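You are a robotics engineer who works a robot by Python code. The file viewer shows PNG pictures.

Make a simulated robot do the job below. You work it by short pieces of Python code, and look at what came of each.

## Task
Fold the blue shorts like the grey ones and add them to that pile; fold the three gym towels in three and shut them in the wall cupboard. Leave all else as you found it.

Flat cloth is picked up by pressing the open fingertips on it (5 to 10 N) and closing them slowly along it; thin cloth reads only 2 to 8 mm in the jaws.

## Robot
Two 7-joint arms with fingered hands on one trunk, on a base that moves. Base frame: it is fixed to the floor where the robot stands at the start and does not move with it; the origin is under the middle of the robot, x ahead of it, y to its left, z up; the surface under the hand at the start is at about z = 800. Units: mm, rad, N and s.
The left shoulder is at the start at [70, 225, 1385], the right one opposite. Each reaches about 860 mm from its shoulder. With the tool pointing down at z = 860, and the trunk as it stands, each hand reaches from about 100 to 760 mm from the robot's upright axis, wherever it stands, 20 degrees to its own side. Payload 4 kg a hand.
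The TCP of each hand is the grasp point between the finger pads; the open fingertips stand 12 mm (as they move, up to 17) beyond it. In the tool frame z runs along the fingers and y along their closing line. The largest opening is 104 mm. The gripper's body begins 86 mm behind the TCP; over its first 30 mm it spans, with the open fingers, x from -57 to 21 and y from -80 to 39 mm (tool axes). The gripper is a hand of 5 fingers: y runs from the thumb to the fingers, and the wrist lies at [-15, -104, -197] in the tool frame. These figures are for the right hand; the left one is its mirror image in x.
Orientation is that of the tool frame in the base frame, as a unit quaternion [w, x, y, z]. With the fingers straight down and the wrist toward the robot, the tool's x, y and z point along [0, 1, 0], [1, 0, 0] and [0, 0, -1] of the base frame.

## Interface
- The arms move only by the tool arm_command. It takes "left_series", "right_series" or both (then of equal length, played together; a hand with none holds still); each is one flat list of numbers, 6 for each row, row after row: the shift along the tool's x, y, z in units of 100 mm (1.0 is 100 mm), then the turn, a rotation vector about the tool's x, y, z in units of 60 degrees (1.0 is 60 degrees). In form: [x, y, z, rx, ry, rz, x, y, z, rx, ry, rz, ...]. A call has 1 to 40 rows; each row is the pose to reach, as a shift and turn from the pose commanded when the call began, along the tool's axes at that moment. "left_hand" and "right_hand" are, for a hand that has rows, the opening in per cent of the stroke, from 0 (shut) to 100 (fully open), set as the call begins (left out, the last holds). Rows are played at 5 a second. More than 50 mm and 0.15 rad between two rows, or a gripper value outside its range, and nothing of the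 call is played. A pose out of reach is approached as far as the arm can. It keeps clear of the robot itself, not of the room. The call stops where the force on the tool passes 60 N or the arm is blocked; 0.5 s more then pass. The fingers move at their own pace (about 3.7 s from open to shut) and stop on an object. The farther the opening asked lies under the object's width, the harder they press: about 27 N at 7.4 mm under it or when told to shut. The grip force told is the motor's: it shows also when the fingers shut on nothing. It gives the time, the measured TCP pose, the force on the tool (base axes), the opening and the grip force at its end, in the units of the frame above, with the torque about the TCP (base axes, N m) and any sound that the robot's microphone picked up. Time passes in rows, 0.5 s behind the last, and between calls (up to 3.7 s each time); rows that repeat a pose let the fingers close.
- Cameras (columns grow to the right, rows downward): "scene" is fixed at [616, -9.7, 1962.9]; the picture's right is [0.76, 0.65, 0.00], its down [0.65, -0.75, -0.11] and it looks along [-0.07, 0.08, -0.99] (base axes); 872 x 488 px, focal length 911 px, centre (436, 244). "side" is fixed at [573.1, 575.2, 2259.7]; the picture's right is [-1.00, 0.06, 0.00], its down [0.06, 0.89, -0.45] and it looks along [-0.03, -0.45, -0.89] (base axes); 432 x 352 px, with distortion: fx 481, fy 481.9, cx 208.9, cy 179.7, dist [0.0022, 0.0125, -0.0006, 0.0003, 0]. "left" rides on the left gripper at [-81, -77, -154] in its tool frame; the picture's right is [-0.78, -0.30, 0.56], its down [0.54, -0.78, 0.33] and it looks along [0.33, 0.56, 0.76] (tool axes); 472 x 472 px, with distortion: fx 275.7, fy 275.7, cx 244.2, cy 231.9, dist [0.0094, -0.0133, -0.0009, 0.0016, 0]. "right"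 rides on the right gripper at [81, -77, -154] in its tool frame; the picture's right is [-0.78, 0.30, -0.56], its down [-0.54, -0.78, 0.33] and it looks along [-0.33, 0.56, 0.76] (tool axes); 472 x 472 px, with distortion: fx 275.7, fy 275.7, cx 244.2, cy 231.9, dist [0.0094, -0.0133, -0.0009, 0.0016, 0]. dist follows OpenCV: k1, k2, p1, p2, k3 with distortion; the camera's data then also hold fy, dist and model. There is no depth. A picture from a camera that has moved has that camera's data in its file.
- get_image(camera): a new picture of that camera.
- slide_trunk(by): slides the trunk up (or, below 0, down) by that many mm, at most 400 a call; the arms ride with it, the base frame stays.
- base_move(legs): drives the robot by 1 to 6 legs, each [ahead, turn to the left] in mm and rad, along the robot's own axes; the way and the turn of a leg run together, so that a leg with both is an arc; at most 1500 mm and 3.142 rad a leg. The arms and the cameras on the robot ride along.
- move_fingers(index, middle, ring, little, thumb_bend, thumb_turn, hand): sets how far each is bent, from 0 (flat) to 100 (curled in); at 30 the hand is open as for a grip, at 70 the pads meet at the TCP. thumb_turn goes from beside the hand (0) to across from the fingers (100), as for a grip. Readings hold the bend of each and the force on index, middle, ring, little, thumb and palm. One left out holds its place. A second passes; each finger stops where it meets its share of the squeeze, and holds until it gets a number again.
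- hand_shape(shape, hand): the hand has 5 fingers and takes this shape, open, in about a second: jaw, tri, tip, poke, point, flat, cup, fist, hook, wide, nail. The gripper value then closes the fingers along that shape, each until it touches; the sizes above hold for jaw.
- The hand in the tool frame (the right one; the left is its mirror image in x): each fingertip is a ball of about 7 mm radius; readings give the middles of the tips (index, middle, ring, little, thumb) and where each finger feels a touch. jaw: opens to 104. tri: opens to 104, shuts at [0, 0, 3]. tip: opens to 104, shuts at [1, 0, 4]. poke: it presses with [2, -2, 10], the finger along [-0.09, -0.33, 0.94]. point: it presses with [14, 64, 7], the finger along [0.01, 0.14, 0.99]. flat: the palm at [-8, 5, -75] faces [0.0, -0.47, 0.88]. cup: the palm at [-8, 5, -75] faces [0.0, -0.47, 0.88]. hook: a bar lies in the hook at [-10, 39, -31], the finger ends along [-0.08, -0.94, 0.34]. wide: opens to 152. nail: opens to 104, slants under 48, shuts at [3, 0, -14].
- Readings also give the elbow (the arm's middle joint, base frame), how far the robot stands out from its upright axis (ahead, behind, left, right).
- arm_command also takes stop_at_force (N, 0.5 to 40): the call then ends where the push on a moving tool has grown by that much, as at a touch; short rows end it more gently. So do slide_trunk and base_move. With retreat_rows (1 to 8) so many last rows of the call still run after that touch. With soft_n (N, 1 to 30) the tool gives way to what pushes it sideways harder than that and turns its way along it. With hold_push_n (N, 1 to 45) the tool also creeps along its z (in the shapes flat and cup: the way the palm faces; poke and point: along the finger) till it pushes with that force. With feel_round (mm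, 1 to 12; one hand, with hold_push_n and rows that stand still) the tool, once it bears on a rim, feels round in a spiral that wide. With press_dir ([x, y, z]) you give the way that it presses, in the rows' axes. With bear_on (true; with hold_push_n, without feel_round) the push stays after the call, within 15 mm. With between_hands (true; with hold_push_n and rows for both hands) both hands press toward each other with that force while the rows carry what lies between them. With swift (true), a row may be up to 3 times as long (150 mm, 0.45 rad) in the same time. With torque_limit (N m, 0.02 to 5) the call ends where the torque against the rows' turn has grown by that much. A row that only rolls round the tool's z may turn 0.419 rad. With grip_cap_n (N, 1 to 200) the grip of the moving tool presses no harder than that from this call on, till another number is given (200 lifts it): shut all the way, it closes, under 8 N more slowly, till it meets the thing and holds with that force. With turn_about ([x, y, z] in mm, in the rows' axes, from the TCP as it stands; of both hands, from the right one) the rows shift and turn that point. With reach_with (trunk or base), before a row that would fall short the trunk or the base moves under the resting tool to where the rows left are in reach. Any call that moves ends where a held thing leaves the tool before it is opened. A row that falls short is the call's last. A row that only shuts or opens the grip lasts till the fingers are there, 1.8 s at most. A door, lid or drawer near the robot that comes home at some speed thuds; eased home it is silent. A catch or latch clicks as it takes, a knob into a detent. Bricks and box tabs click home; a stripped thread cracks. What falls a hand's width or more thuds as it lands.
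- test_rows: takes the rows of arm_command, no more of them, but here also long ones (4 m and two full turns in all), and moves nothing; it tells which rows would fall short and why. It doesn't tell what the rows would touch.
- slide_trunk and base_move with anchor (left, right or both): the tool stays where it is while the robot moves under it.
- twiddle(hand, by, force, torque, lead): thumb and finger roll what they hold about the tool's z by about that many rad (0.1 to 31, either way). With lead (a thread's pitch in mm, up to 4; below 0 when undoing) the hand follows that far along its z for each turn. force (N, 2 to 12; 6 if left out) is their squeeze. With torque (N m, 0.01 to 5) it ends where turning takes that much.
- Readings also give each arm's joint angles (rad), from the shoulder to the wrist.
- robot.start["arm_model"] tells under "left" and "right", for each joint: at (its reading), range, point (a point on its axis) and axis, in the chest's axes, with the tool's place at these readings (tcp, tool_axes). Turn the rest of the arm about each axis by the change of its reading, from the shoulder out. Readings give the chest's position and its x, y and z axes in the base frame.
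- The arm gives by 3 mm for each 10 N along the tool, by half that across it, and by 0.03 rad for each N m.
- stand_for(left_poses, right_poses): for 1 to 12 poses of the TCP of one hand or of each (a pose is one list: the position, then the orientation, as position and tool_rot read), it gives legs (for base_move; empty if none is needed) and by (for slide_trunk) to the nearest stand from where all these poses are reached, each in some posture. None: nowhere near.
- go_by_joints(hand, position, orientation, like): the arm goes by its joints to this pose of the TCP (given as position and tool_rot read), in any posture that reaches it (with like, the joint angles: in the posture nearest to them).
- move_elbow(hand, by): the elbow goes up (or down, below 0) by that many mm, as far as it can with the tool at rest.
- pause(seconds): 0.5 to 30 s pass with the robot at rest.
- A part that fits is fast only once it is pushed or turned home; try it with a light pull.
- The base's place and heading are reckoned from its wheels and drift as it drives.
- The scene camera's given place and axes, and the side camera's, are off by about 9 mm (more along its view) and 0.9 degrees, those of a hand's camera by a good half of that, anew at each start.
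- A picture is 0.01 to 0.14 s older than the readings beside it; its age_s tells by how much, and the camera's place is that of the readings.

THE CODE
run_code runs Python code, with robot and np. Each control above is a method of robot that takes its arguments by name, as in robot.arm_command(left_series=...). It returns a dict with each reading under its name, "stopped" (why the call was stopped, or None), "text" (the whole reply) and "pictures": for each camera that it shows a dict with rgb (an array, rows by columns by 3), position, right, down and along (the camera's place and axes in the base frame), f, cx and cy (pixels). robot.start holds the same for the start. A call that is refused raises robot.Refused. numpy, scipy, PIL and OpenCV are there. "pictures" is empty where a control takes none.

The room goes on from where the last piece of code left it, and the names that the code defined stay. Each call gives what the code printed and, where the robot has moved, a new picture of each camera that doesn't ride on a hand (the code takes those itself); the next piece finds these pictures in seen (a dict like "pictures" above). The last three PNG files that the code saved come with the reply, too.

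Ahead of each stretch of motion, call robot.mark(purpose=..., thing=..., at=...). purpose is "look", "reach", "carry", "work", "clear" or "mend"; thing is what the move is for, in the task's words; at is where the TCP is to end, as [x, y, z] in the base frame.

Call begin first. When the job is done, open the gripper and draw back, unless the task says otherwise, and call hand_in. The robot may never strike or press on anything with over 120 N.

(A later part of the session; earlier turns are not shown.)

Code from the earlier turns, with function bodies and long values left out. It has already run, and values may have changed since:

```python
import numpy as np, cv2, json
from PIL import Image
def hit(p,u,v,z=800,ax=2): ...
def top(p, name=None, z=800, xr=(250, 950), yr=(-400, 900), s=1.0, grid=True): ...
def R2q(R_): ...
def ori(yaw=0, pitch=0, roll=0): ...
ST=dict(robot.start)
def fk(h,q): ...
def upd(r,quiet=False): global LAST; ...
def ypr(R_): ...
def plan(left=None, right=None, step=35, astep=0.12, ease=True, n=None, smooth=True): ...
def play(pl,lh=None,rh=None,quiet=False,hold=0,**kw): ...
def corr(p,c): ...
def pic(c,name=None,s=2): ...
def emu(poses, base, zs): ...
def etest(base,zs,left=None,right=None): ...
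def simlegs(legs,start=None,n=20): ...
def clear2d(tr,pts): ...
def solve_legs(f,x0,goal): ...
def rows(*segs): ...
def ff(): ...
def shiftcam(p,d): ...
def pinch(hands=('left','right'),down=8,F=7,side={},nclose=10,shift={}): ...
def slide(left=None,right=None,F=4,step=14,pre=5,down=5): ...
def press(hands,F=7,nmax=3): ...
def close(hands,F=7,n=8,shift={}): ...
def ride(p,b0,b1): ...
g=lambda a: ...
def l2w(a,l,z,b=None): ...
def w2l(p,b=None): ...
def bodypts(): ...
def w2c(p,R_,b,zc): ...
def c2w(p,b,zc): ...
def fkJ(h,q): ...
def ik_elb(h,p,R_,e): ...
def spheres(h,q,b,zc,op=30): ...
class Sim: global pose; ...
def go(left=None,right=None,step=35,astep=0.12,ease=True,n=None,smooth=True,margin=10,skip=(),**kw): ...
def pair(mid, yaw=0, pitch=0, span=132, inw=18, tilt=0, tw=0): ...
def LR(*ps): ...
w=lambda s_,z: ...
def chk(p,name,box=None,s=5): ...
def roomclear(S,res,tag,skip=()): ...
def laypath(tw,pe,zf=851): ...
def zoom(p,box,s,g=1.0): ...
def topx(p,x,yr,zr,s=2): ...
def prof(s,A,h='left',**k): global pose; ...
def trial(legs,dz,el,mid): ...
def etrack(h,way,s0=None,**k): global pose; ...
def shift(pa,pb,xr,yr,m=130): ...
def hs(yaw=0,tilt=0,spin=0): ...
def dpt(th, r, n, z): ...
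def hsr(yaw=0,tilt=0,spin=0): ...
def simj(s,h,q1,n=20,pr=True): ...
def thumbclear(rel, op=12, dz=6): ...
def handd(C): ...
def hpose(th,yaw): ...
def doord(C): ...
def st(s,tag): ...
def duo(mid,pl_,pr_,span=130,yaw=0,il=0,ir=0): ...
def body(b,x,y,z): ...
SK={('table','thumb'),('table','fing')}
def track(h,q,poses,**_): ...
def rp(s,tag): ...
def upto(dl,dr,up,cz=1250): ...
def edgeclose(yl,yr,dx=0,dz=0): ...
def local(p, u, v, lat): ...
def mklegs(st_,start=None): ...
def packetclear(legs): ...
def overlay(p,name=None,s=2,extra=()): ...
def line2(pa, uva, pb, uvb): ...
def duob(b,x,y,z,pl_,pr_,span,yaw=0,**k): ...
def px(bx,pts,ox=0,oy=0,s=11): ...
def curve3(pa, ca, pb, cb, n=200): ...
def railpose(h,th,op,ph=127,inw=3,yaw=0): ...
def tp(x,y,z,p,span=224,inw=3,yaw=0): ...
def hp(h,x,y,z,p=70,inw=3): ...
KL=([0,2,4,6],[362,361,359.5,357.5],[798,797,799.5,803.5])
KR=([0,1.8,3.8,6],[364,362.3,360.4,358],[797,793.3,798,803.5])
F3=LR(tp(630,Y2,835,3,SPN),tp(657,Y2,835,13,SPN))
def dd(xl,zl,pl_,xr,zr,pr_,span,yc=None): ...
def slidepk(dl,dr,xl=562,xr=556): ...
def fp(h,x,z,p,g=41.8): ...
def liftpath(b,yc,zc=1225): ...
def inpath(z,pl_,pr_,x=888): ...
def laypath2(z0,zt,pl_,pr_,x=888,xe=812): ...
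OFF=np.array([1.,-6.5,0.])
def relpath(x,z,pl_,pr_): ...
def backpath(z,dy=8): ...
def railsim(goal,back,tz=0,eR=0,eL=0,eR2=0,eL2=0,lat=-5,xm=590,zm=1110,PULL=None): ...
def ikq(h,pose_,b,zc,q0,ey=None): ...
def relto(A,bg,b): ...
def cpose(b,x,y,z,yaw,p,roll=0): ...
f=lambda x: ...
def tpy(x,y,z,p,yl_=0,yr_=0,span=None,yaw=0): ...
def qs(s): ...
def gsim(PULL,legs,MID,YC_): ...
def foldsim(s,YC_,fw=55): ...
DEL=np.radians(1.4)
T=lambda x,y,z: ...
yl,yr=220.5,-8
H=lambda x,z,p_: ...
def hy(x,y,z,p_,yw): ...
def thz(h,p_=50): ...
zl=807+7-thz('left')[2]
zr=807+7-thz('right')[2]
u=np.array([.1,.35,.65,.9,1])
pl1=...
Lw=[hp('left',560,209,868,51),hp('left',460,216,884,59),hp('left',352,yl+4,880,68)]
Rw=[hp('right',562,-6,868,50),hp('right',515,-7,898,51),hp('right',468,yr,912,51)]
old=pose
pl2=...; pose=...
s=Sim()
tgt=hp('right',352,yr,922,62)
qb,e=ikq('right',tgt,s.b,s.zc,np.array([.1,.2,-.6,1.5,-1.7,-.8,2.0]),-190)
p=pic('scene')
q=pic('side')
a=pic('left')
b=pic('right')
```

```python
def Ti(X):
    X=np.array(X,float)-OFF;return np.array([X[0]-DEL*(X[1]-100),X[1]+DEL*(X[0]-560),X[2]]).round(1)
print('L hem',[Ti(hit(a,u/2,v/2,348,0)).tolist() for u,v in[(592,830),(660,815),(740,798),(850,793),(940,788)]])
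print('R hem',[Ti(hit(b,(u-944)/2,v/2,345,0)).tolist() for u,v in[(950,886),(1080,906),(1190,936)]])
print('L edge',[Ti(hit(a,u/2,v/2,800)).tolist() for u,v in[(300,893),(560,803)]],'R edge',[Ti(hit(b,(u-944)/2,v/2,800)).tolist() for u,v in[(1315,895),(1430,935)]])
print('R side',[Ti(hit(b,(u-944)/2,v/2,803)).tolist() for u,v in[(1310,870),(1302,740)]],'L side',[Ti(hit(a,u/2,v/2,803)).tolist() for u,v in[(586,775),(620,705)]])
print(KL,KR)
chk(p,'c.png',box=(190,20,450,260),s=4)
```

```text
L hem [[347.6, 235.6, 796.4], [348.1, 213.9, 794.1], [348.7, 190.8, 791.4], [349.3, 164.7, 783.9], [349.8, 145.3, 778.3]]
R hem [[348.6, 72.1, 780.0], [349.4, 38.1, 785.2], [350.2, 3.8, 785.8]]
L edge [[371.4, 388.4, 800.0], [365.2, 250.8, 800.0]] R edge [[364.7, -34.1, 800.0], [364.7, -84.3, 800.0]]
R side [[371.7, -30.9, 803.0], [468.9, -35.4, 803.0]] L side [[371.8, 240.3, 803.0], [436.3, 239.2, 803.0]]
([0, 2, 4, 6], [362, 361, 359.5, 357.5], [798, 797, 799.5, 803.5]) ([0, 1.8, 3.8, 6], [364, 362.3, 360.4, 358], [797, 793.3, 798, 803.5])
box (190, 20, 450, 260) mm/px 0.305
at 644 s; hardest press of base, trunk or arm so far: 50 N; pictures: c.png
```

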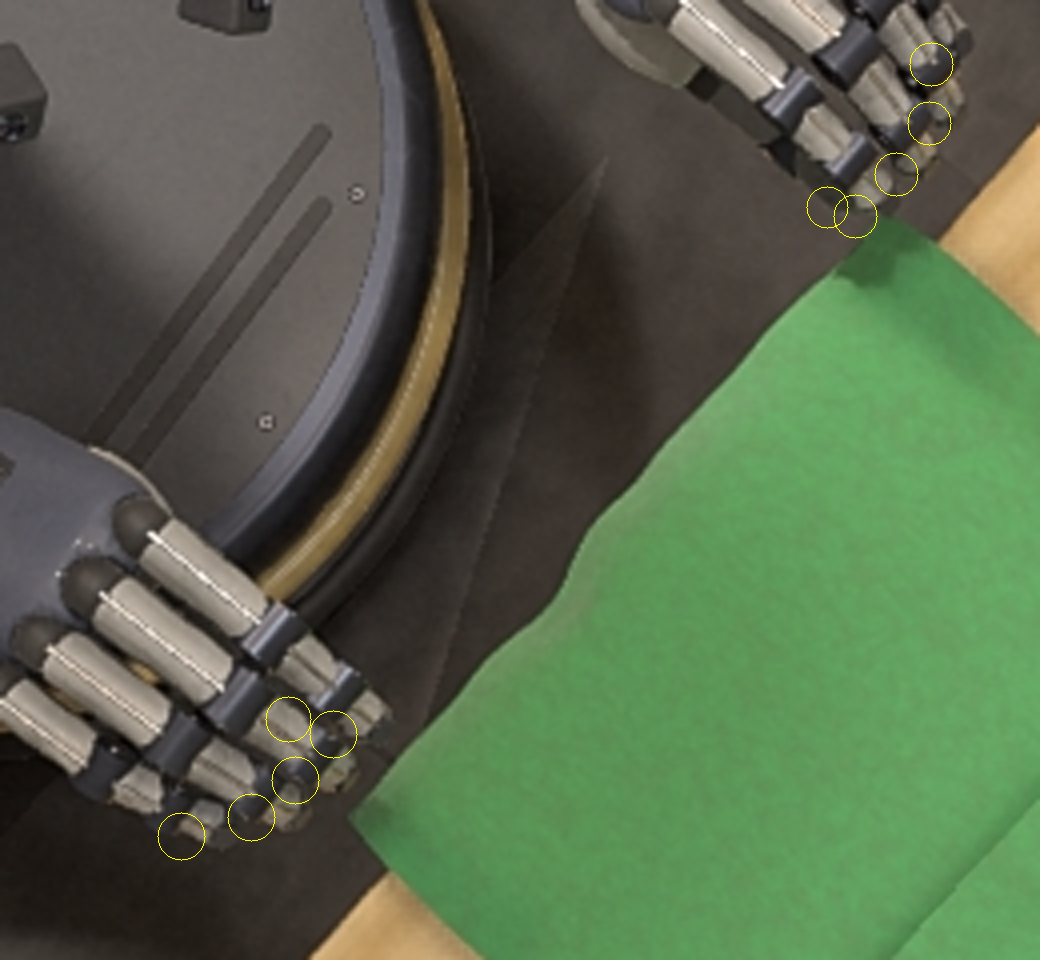

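```python
yl,yr=220,-8.5
Lw=[hp('left',338,yl,840,70),hp('left',332,yl,806,70),hp('left',343,yl,798,70),hp('left',361.5,yl,798,70)]
Rw=[hp('right',338,yr,850,69),hp('right',331,yr,804,70),hp('right',342,yr,795,70),hp('right',362,yr,795.5,70)]
r=go(left=Lw,right=Rw,skip=SK,step=18)
print(ST['left_joint angles'],ST['right_joint angles'])
a=pic('left');b=pic('right')
Image.fromarray(np.hstack([zoom(a,(170,170,370,370),4.5,.7),zoom(b,(130,170,330,370),4.5,.7)])).save('a.png')
```

```text
t 646.7 stopped: None base [-168.2, 60.4, 0.081] chest z 1211.5
  left [362.8, 211.6, 798.8] ypr [-2.9 69.9 -1.2] F [0.6, 2.3, 2.7] open 36.1 grip 0.0 elb [-12.0, 445.0, 939.0]
  right [355.8, -16.3, 795.5] ypr [ 2.7 69.7  1. ] F [0.1, -0.5, 0.0] open 34.6 grip 0.0 elb [-68.0, -239.0, 891.0]
  extra {"left joints allow a turn about the tool's z of": [1.571, -2.443], "right joints allow a turn about the tool's z of": [1.396, -2.443], 'hardest press of base, trunk or arm so far': '50 N', 'stops so far': 2}
[0.393, 0.517, -1.365, 1.395, -1.609, -1.215, 2.332] [-0.028, 0.291, -0.75, 1.433, -2.037, -0.974, 2.285]
at 647 s; hardest press of base, trunk or arm so far: 50 N; pictures: scene, side, a.png
```

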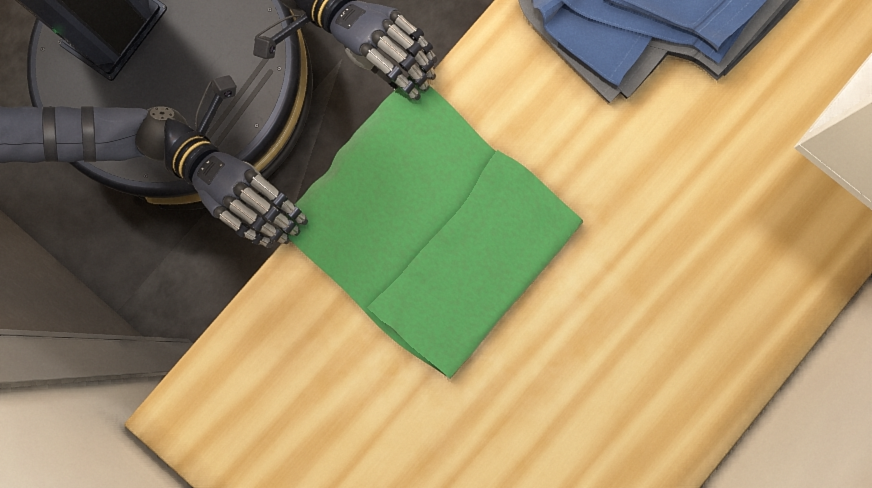

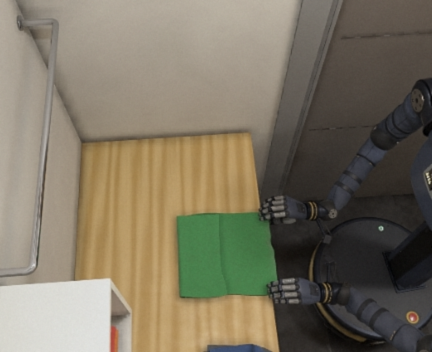

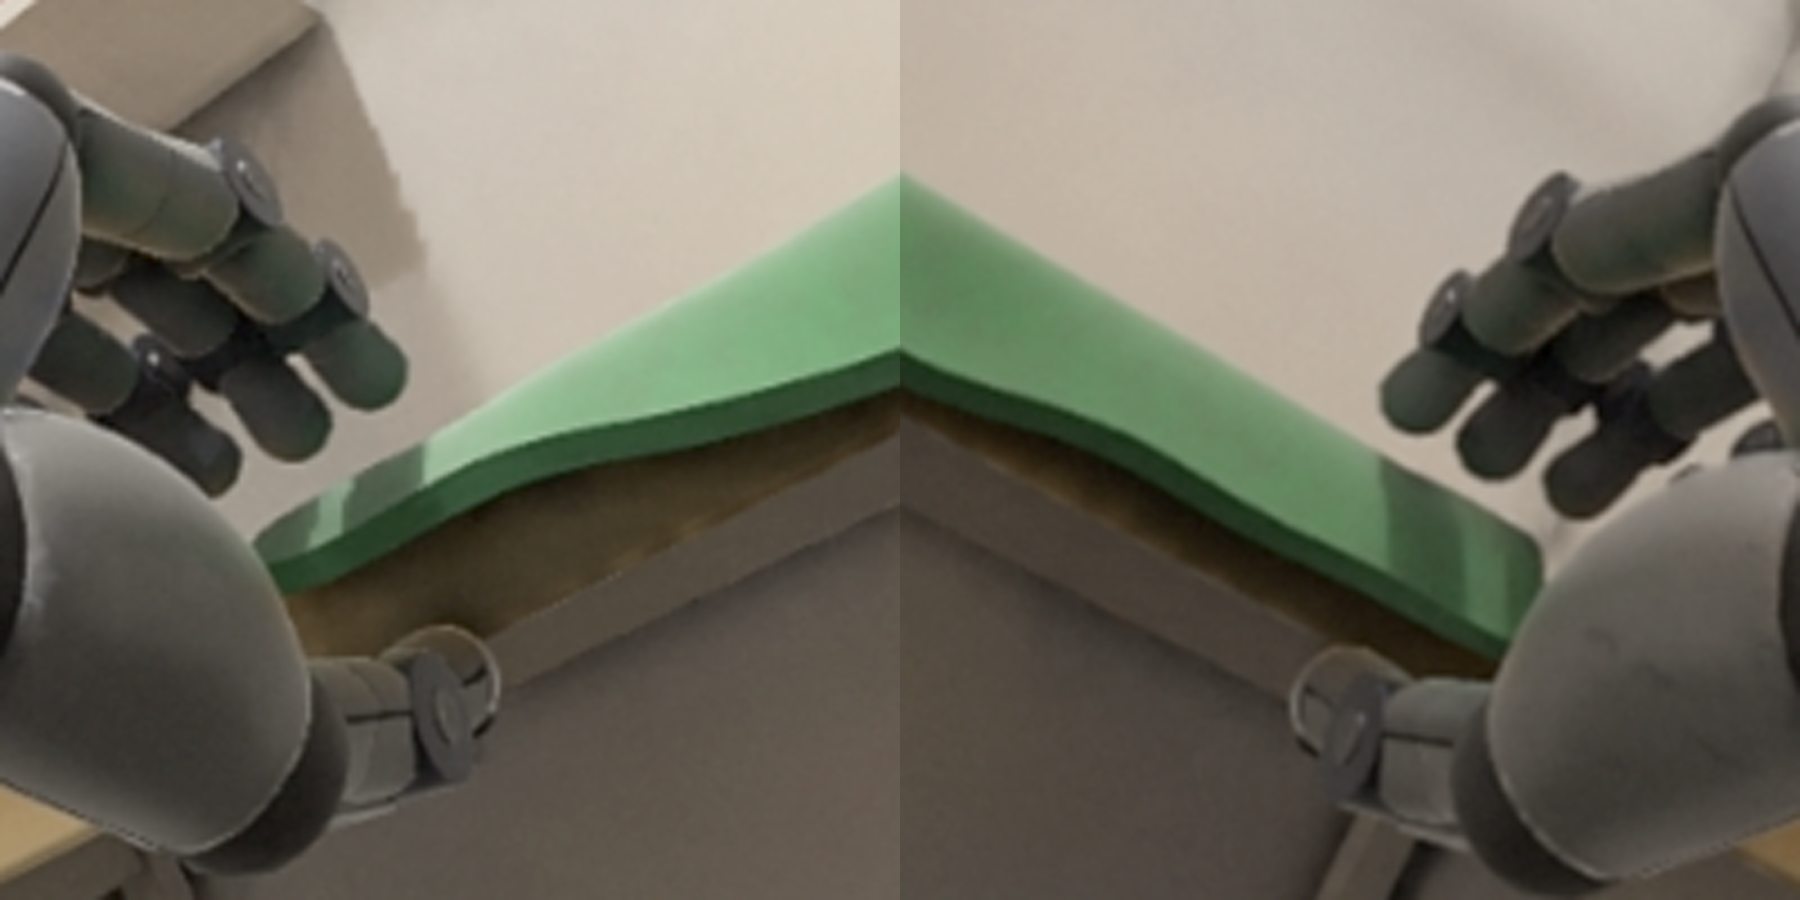

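```python
KL=([0,2,4,6],[361.5,360.5,359,357],[798,797,799.5,803.5]);KR=([0,1.8,3.8,6],[362.5,361.5,360,357.5],[795.5,794,798,803.5])
f=lambda h,K,y:[hp(h,np.interp(k,K[0],K[1]),y,np.interp(k,K[0],K[2]),70) for k in range(1,9)]
r=play({'left':f('left',KL,yl),'right':f('right',KR,yr)},lh=0,rh=0)
a=pic('left');b=pic('right')
Image.fromarray(np.hstack([zoom(a,(170,170,370,370),4.5,.7),zoom(b,(130,170,330,370),4.5,.7)])).save('a.png')
p=pic('scene');top(p,'b.png',xr=(300,700),yr=(-100,300),s=2,z=803)
```

```text
t 648.8 stopped: None base [-168.2, 60.4, 0.081] chest z 1211.6
  left [356.3, 213.1, 805.3] ypr [-2.8 70.5 -0.8] F [0.0, 4.1, 7.8] open 0.0 grip 27.1 elb [-16.0, 450.0, 941.0]
  right [350.4, -15.9, 804.8] ypr [ 2.7 70.3  1.3] F [-0.2, -1.6, 4.0] open 0.0 grip 27.0 elb [-73.0, -242.0, 892.0]
  extra {'left_mean force': [0.6, 3.29, 7.1], 'right_mean force': [0.64, -0.18, 3.58], "left joints allow a turn about the tool's z of": [1.571, -2.443], "right joints allow a turn about the tool's z of": [1.396, -2.443], 'hardest press of base, trunk or arm so far': '50 N', 'stops so far': 2}
at 649 s; hardest press of base, trunk or arm so far: 50 N; pictures: scene, side, a.png, b.png
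```

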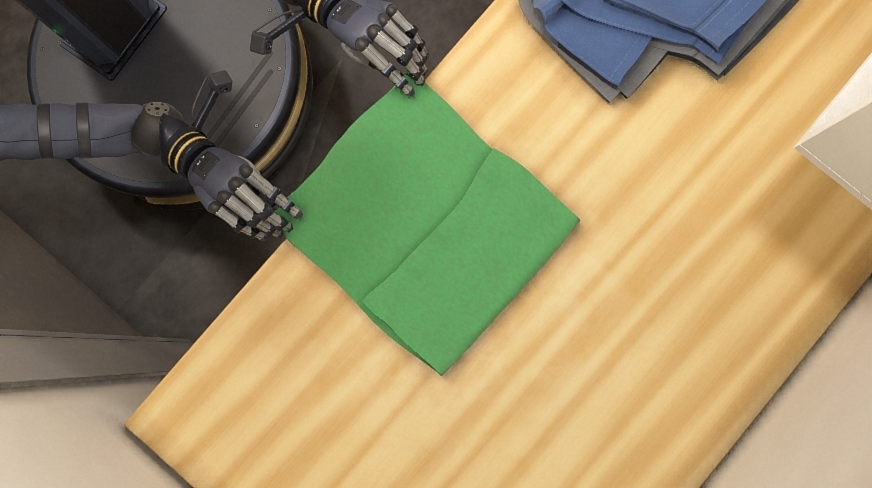

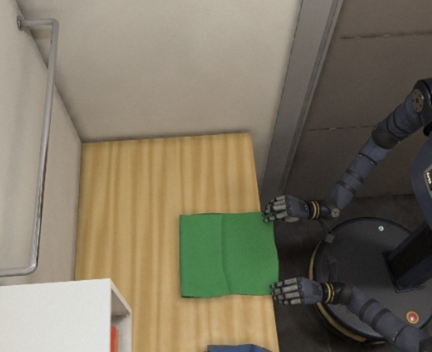

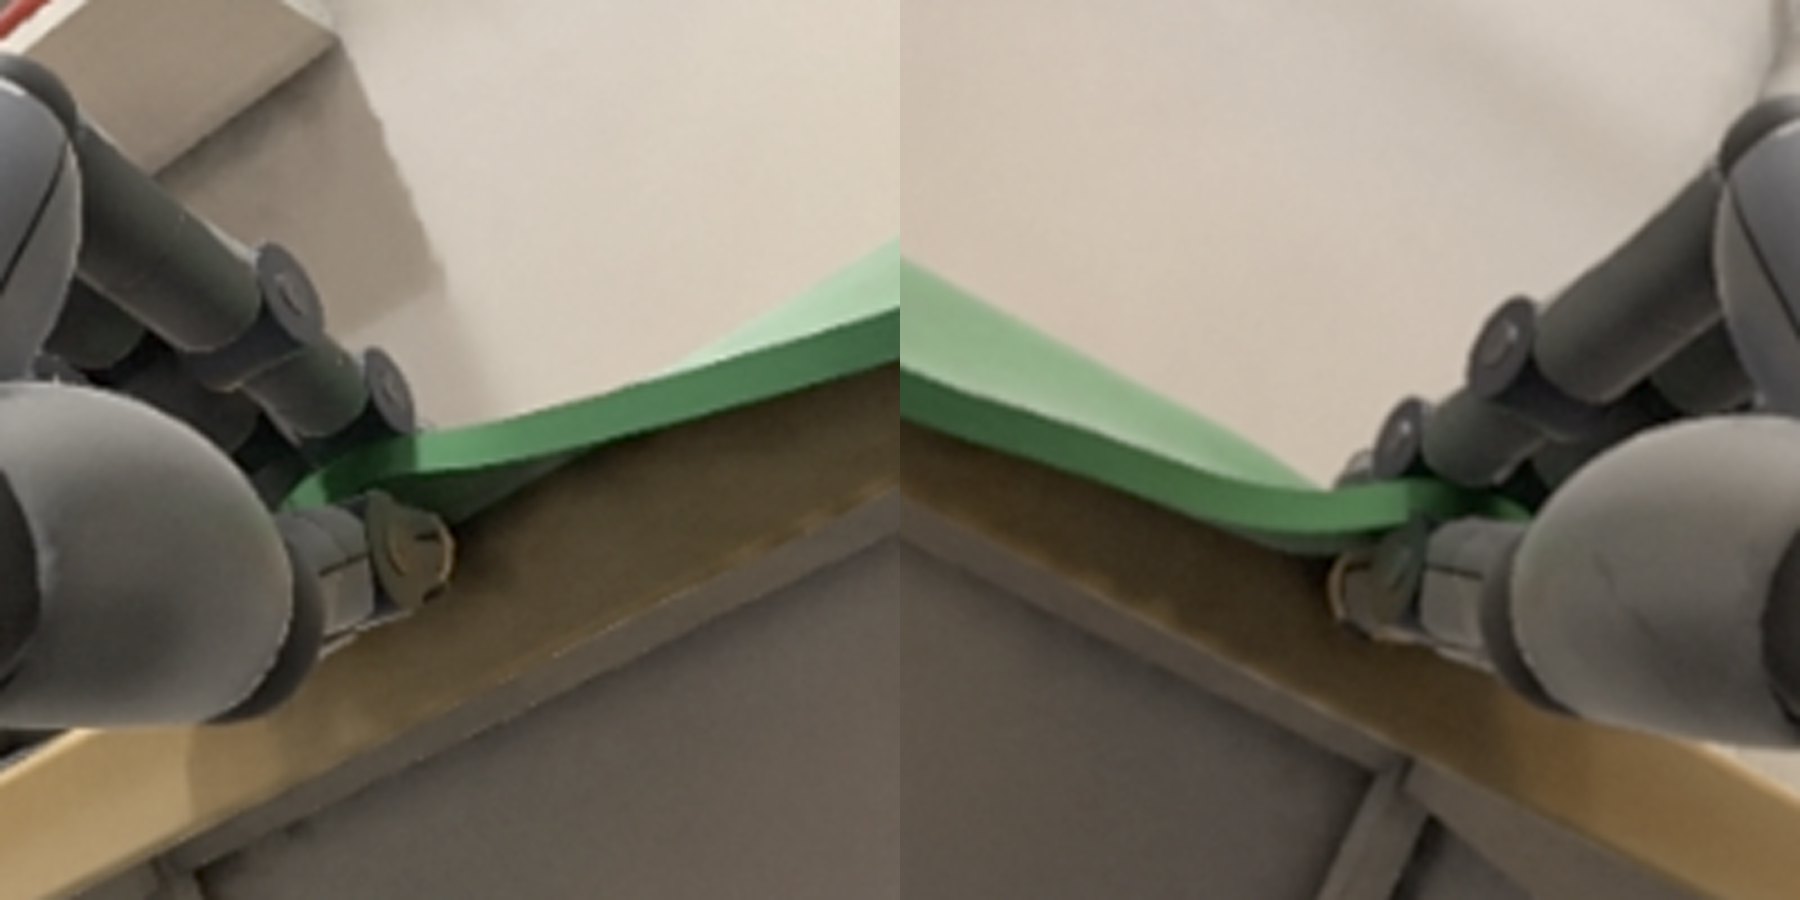

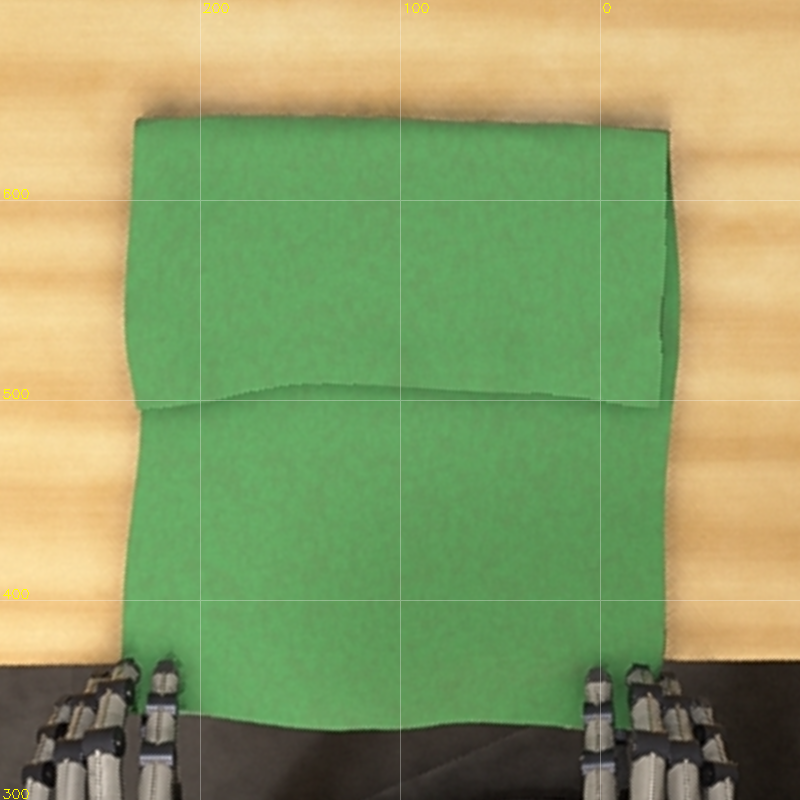

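```python
H2=lambda x,z,p_,dy=0,dl=0,dr=0:(hp('left',x+dl,yl+dy,z,p_),hp('right',x+dr,yr+dy,z,p_))
F1=[H2(360,830,67),H2(398,885,55,-3,0,-3),H2(455,920,32,-7,-1,-6)]
F2=[H2(552,909,10,-3,-2,-10),H2(598,877,-2,-3,-3,-13),H2(613,836,-3,-3,-3,-14)]
s=Sim();s.skip=SK;s.go(**LR(*F1),step=20);rp(s,'F1');qs(s);s.base([[55,0]]);prof(s,LR(*F2),h='right',step=20);rp(s,'F2');qs(s)
robot.mark(purpose='work',thing='green gym towel',at=[605,103,836])
r=go(**LR(*F1),skip=SK,step=20)
print(ST['left_joint angles'],ST['right_joint angles'])
upd(robot.base_move(legs=[[55,0]]))
s=Sim();s.skip=SK;prof(s,LR(*F2),h='right',step=20);rp(s,'F2');qs(s)
p=pic('scene');q=pic('side');Image.fromarray(np.hstack([top(q,None,xr=(300,700),yr=(-100,300),s=2,z=806),top(p,None,xr=(300,700),yr=(-100,300),s=2,z=806)])).save('a.png')
chk(p,'c.png',s=3)
```

```text
F1 {} L [  77.  478. 1021.] R [  24. -221.  904.] q4 1.82 1.95 q6 -1.02 -1.04 []
      q [ 0.8   0.6  -1.17  1.82 -0.13 -1.02  1.29] [ 0.26  0.24 -0.46  1.95 -0.31 -1.04  0.69]
  elb y [-202, -191, -174, -157, -151] q6 [-1.09, -1.28, -1.38, -1.36, -1.26]
   F2 {} L [ 235.  355. 1080.] R [ 214. -162.  984.] q4 0.78 1.13 q6 -0.93 -1.24 []
      q [ 1.13  0.16 -1.19  0.78  0.78 -0.93  0.6 ] [ 0.75  0.11 -0.4   1.13  0.17 -1.24  0.43]
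t 651.5 stopped: None base [-168.2, 60.4, 0.081] chest z 1210.6
  left [455.0, 202.8, 918.3] ypr [-1.5 31.7 -2.8] F [0.0, 0.5, 2.3] open 0.0 grip 26.8 elb [80.0, 479.0, 1025.0]
  right [444.8, -24.5, 917.9] ypr [ 1.6 31.9  2.2] F [0.2, -1.0, -0.1] open 0.0 grip 26.9 elb [33.0, -234.0, 910.0]
  extra {"left joints allow a turn about the tool's z of": [5.934, -2.094], "right joints allow a turn about the tool's z of": [0.698, -4.887], 'hardest press of base, trunk or arm so far': '50 N', 'stops so far': 2}
[0.826, 0.604, -1.189, 1.817, -0.12, -1.023, 1.312] [0.29, 0.29, -0.513, 1.943, -0.307, -1.059, 0.752]
t 653.2 stopped: None base [-114.4, 65.9, 0.083] chest z 1210.7
  left [509.3, 207.3, 919.0] ypr [-1.5 31.9 -2.8] F [0.1, 0.4, 0.9] open 0.0 grip 27.3 elb [136.0, 484.0, 1025.0]
  right [499.5, -20.0, 919.0] ypr [ 1.6 32.   2.3] F [0.4, -0.3, 0.5] open 0.0 grip 26.9 elb [89.0, -230.0, 910.0]
  extra {'hardest press of base, trunk or arm so far': '50 N', 'stops so far': 2}
  elb y [-215, -204, -186, -166, -159] q6 [-1.1, -1.28, -1.38, -1.36, -1.26]
   F2 {} L [ 235.  354. 1082.] R [ 217. -170.  988.] q4 0.77 1.13 q6 -0.92 -1.23 []
      q [ 1.15  0.16 -1.21  0.77  0.8  -0.92  0.61] [ 0.77  0.14 -0.45  1.13  0.21 -1.23  0.46]
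box (286, 72, 560, 361) mm/px 0.391
at 653 s; hardest press of base, trunk or arm so far: 50 N; pictures: scene, side, a.png, c.png
```

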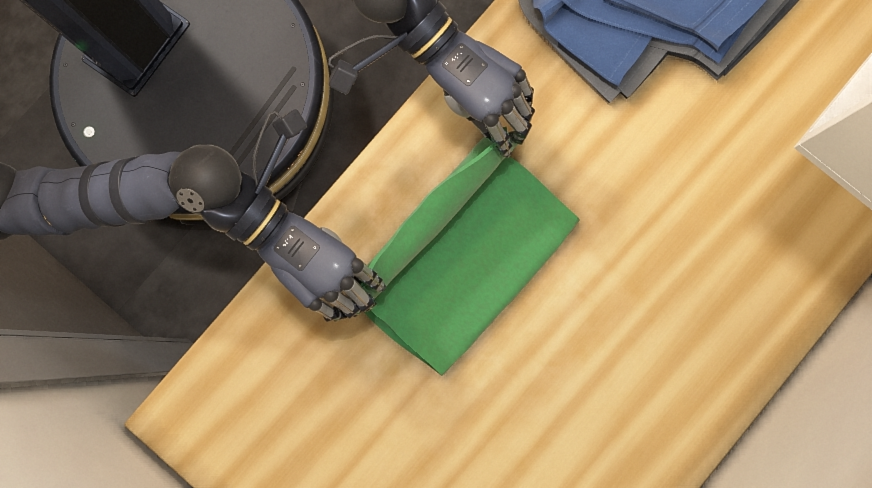

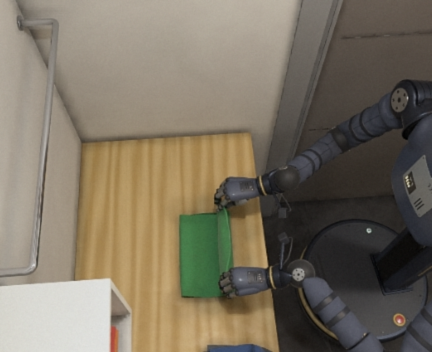

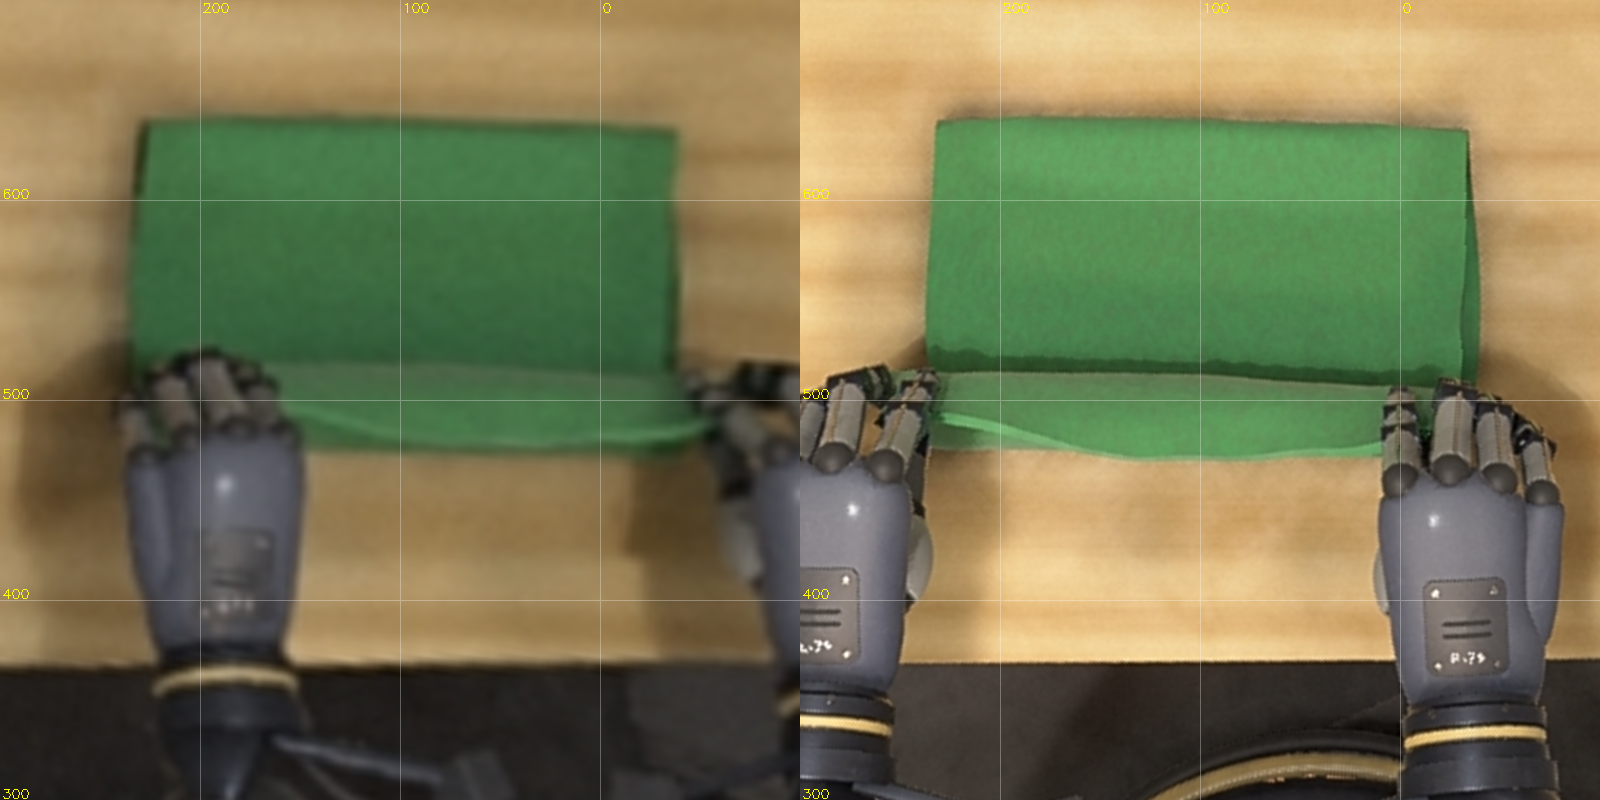

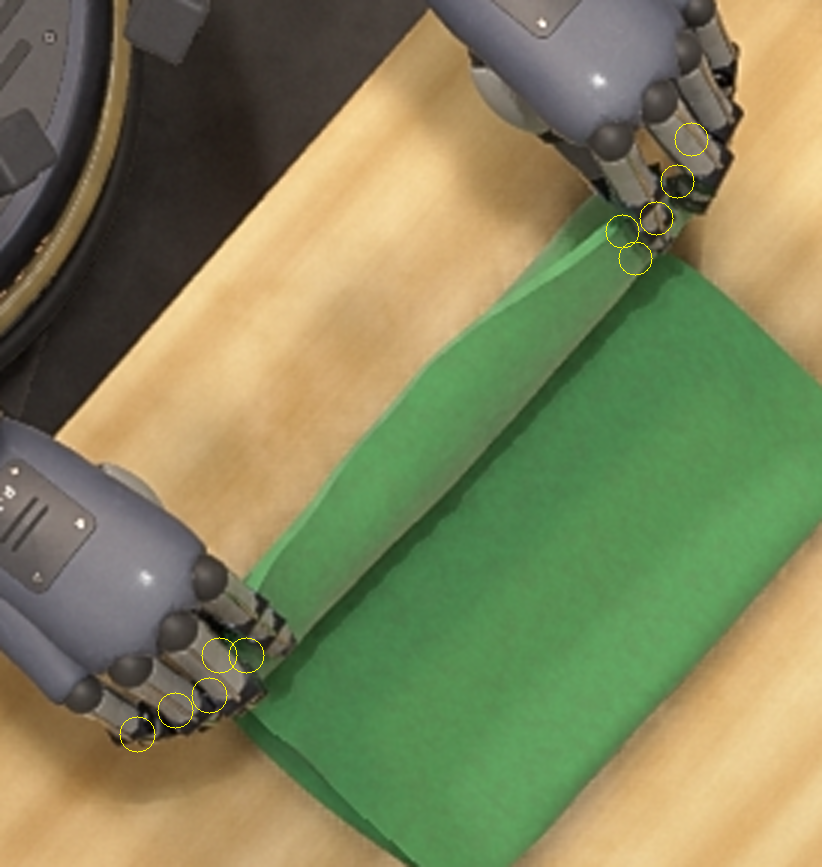

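```python
r=go(**LR(*F2),skip=SK,step=20)
print(ST['left_joint angles'],ST['right_joint angles'])
p=pic('scene');q=pic('side');Image.fromarray(np.hstack([top(q,None,xr=(400,750),yr=(-100,300),s=2,z=812),top(p,None,xr=(400,750),yr=(-100,300),s=2,z=812)])).save('a.png')
a=pic('left');b=pic('right')
Image.fromarray(np.hstack([zoom(a,(0,0,472,472),2,.8),zoom(b,(0,0,472,472),2,.8)])).save('b.png')
print([[(np.round(Ti(p_),0)).tolist(),ypr(R_)] for w in F3 for p_,R_ in w] if isinstance(F3,list) else F3)
```

```text
t 655.9 stopped: None base [-114.5, 65.8, 0.083] chest z 1210.8
  left [610.6, 203.8, 834.7] ypr [ 0.  -3.  -3.2] F [3.1, -0.1, 2.0] open 0.0 grip 26.6 elb [235.0, 354.0, 1078.0]
  right [594.0, -24.6, 835.1] ypr [-0.2 -2.8  2.9] F [0.6, 0.4, 1.5] open 0.0 grip 27.0 elb [224.0, -188.0, 996.0]
  extra {"left joints allow a turn about the tool's z of": [0.524, -0.698], "right joints allow a turn about the tool's z of": [1.222, -1.222], 'hardest press of base, trunk or arm so far': '50 N', 'stops so far': 2}
[1.129, 0.162, -1.176, 0.777, 0.775, -0.927, 0.593] [0.801, 0.199, -0.578, 1.127, 0.291, -1.21, 0.539]
{'left': [(array([629. , 278.5, 835. ]), Rotation.from_matrix(array([[ 2.73905232e-03,  9.98629535e-01,  5.22642316e-02],
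                            [ 9.98629535e-01, -6.72205347e-17, -5.23359562e-02],
                            [-5.22642316e-02,  5.23359562e-02, -9.97260948e-01]]))), (array([656. , 278.5, 835. ]), Rotation.from_matrix(array([[ 1.17730285e-02,  9.74370065e-01,  2.24642767e-01],
                            [ 9.98629535e-01, -6.41847686e-17, -5.23359562e-02],
                            [-5.09945891e-02,  2.24951054e-01, -9.73034724e-01]])))], 'right': [(array([629. ,  48.5, 835. ]), Rotation.from_matrix(array([[-2.73905232e-03,  9.98629535e-01,  5.22642316e-02],
                            [ 9.98629535e-01,  6.72205347e-17,  5.23359562e-02],
                            [ 5.22642316e-02,  5.23359562e-02, -9.97260948e-01]]))), (array([656. ,  48.5, 835. ]), Rotation.from_matrix(array([[-1.17730285e-02,  9.74370065e-01,  2.24642767e-01],
                            [ 9.98629535e-01,  6.46184495e-17,  5.23359562e-02],
                            [ 5.09945891e-02,  2.24951054e-01, -9.73034724e-01]])))]}
at 656 s; hardest press of base, trunk or arm so far: 50 N; pictures: scene, side, a.png, b.png
```

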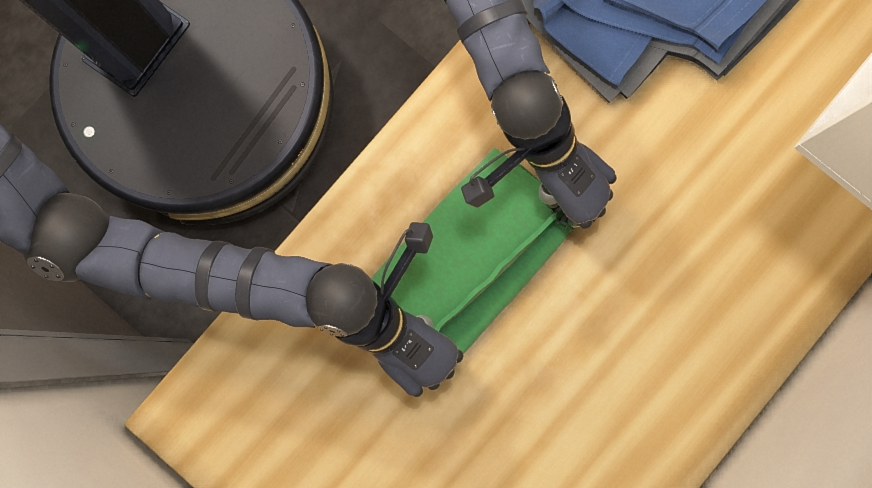

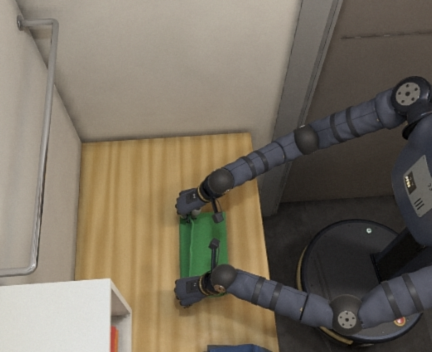

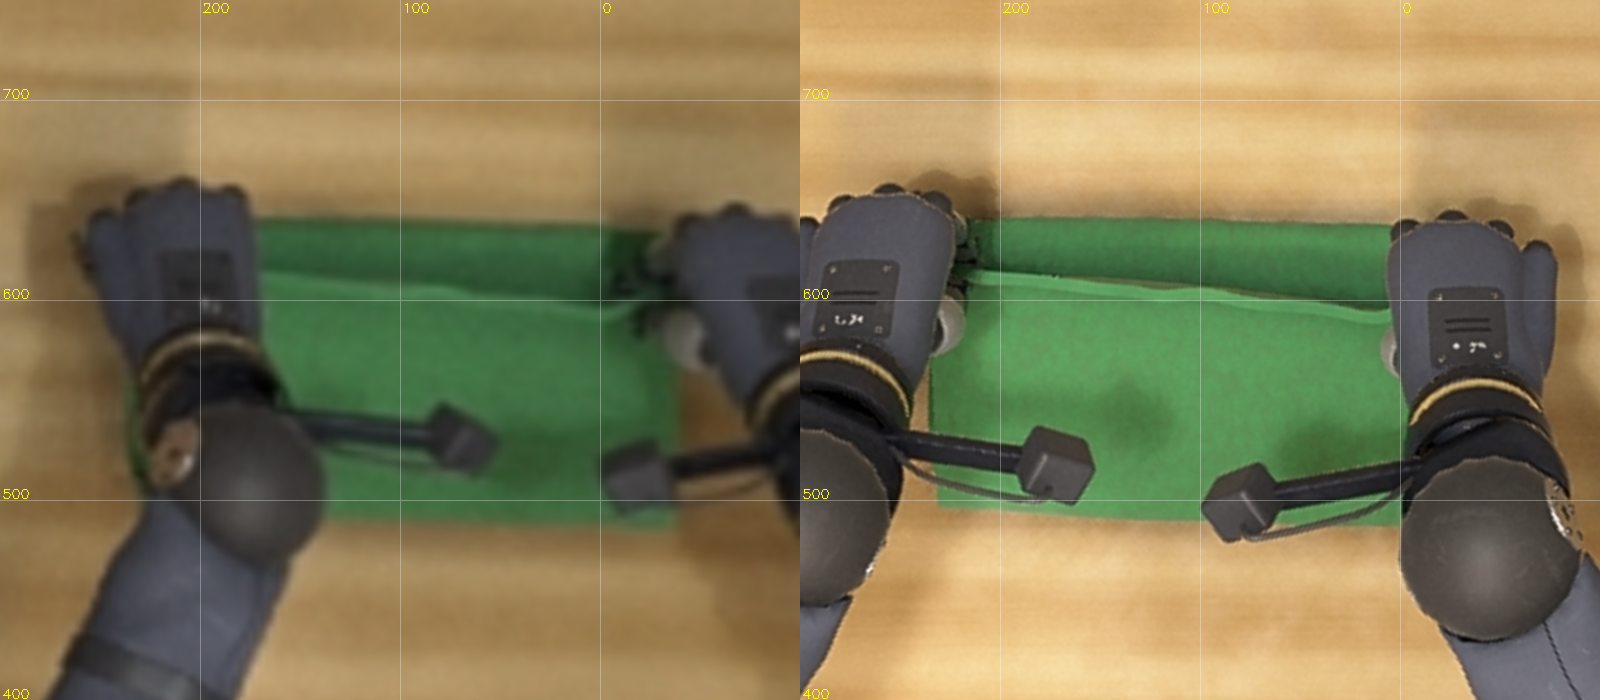

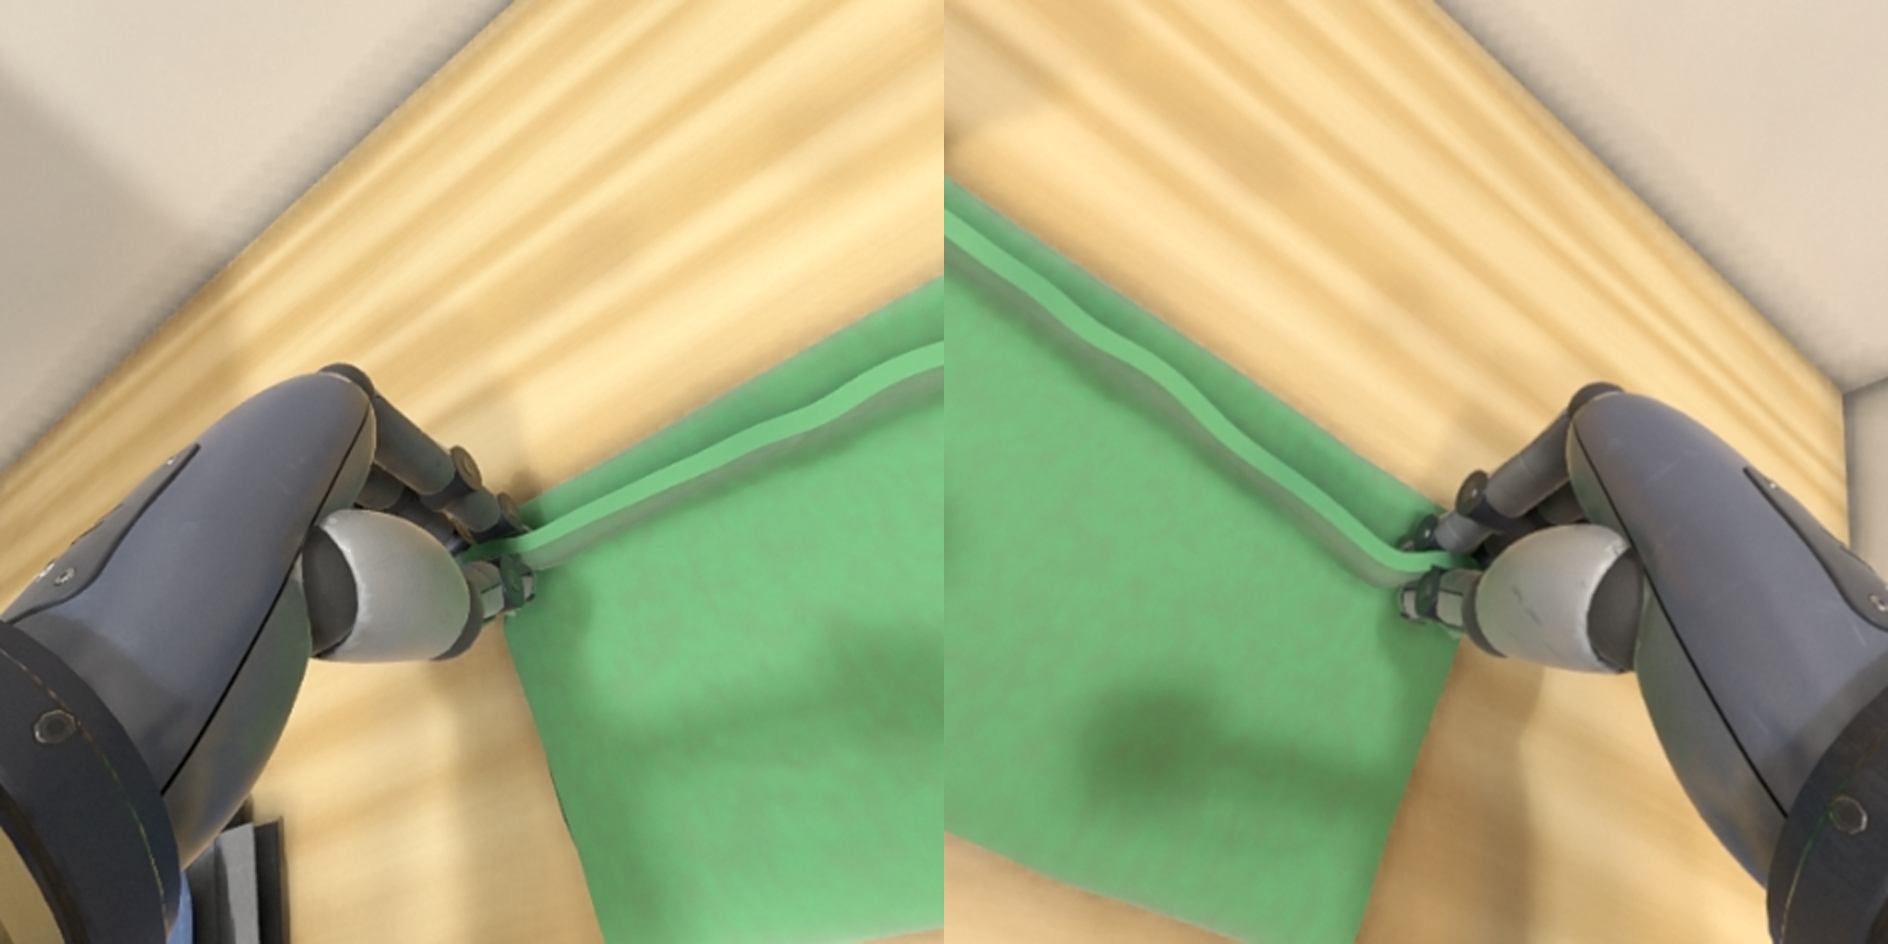

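```python
dx=np.array([0,2,6,12,19,27,35,41,44]);pp=np.interp(dx,[0,16,44],[-3,3,13]);zz=np.interp(dx,[0,16,44],[836,836,838.5])
W=[H2(613+d,z,p_,-3,-3,-14+3*min(1,d/12)) for d,z,p_ in zip(dx,zz,pp)]
robot.mark(purpose='work',thing='green gym towel',at=[650,103,838])
r=play({'left':[w[0] for w in W],'right':[w[1] for w in W]},lh=32,rh=32)
p=pic('scene');q=pic('side');Image.fromarray(np.hstack([top(q,None,xr=(400,750),yr=(-100,300),s=2,z=812),top(p,None,xr=(400,750),yr=(-100,300),s=2,z=812)])).save('a.png')
a=pic('left');b=pic('right')
Image.fromarray(np.hstack([zoom(a,(0,0,472,472),2,.8),zoom(b,(0,0,472,472),2,.8)])).save('b.png')
```

```text
t 658.4 stopped: None base [-114.5, 65.8, 0.083] chest z 1210.8
  left [654.0, 202.0, 838.1] ypr [-0.4 12.8 -2.8] F [0.5, -0.9, 2.0] open 33.2 grip 0.0 elb [230.0, 350.0, 1065.0]
  right [640.4, -26.0, 838.2] ypr [ 0.9 12.5  2.9] F [0.0, -1.6, 0.3] open 33.2 grip 0.0 elb [217.0, -188.0, 989.0]
  extra {"left joints allow a turn about the tool's z of": [0.175, -0.698], "right joints allow a turn about the tool's z of": [1.222, -1.222], 'hardest press of base, trunk or arm so far': '50 N', 'stops so far': 2}
at 658 s; hardest press of base, trunk or arm so far: 50 N; pictures: scene, side, a.png, b.png
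```

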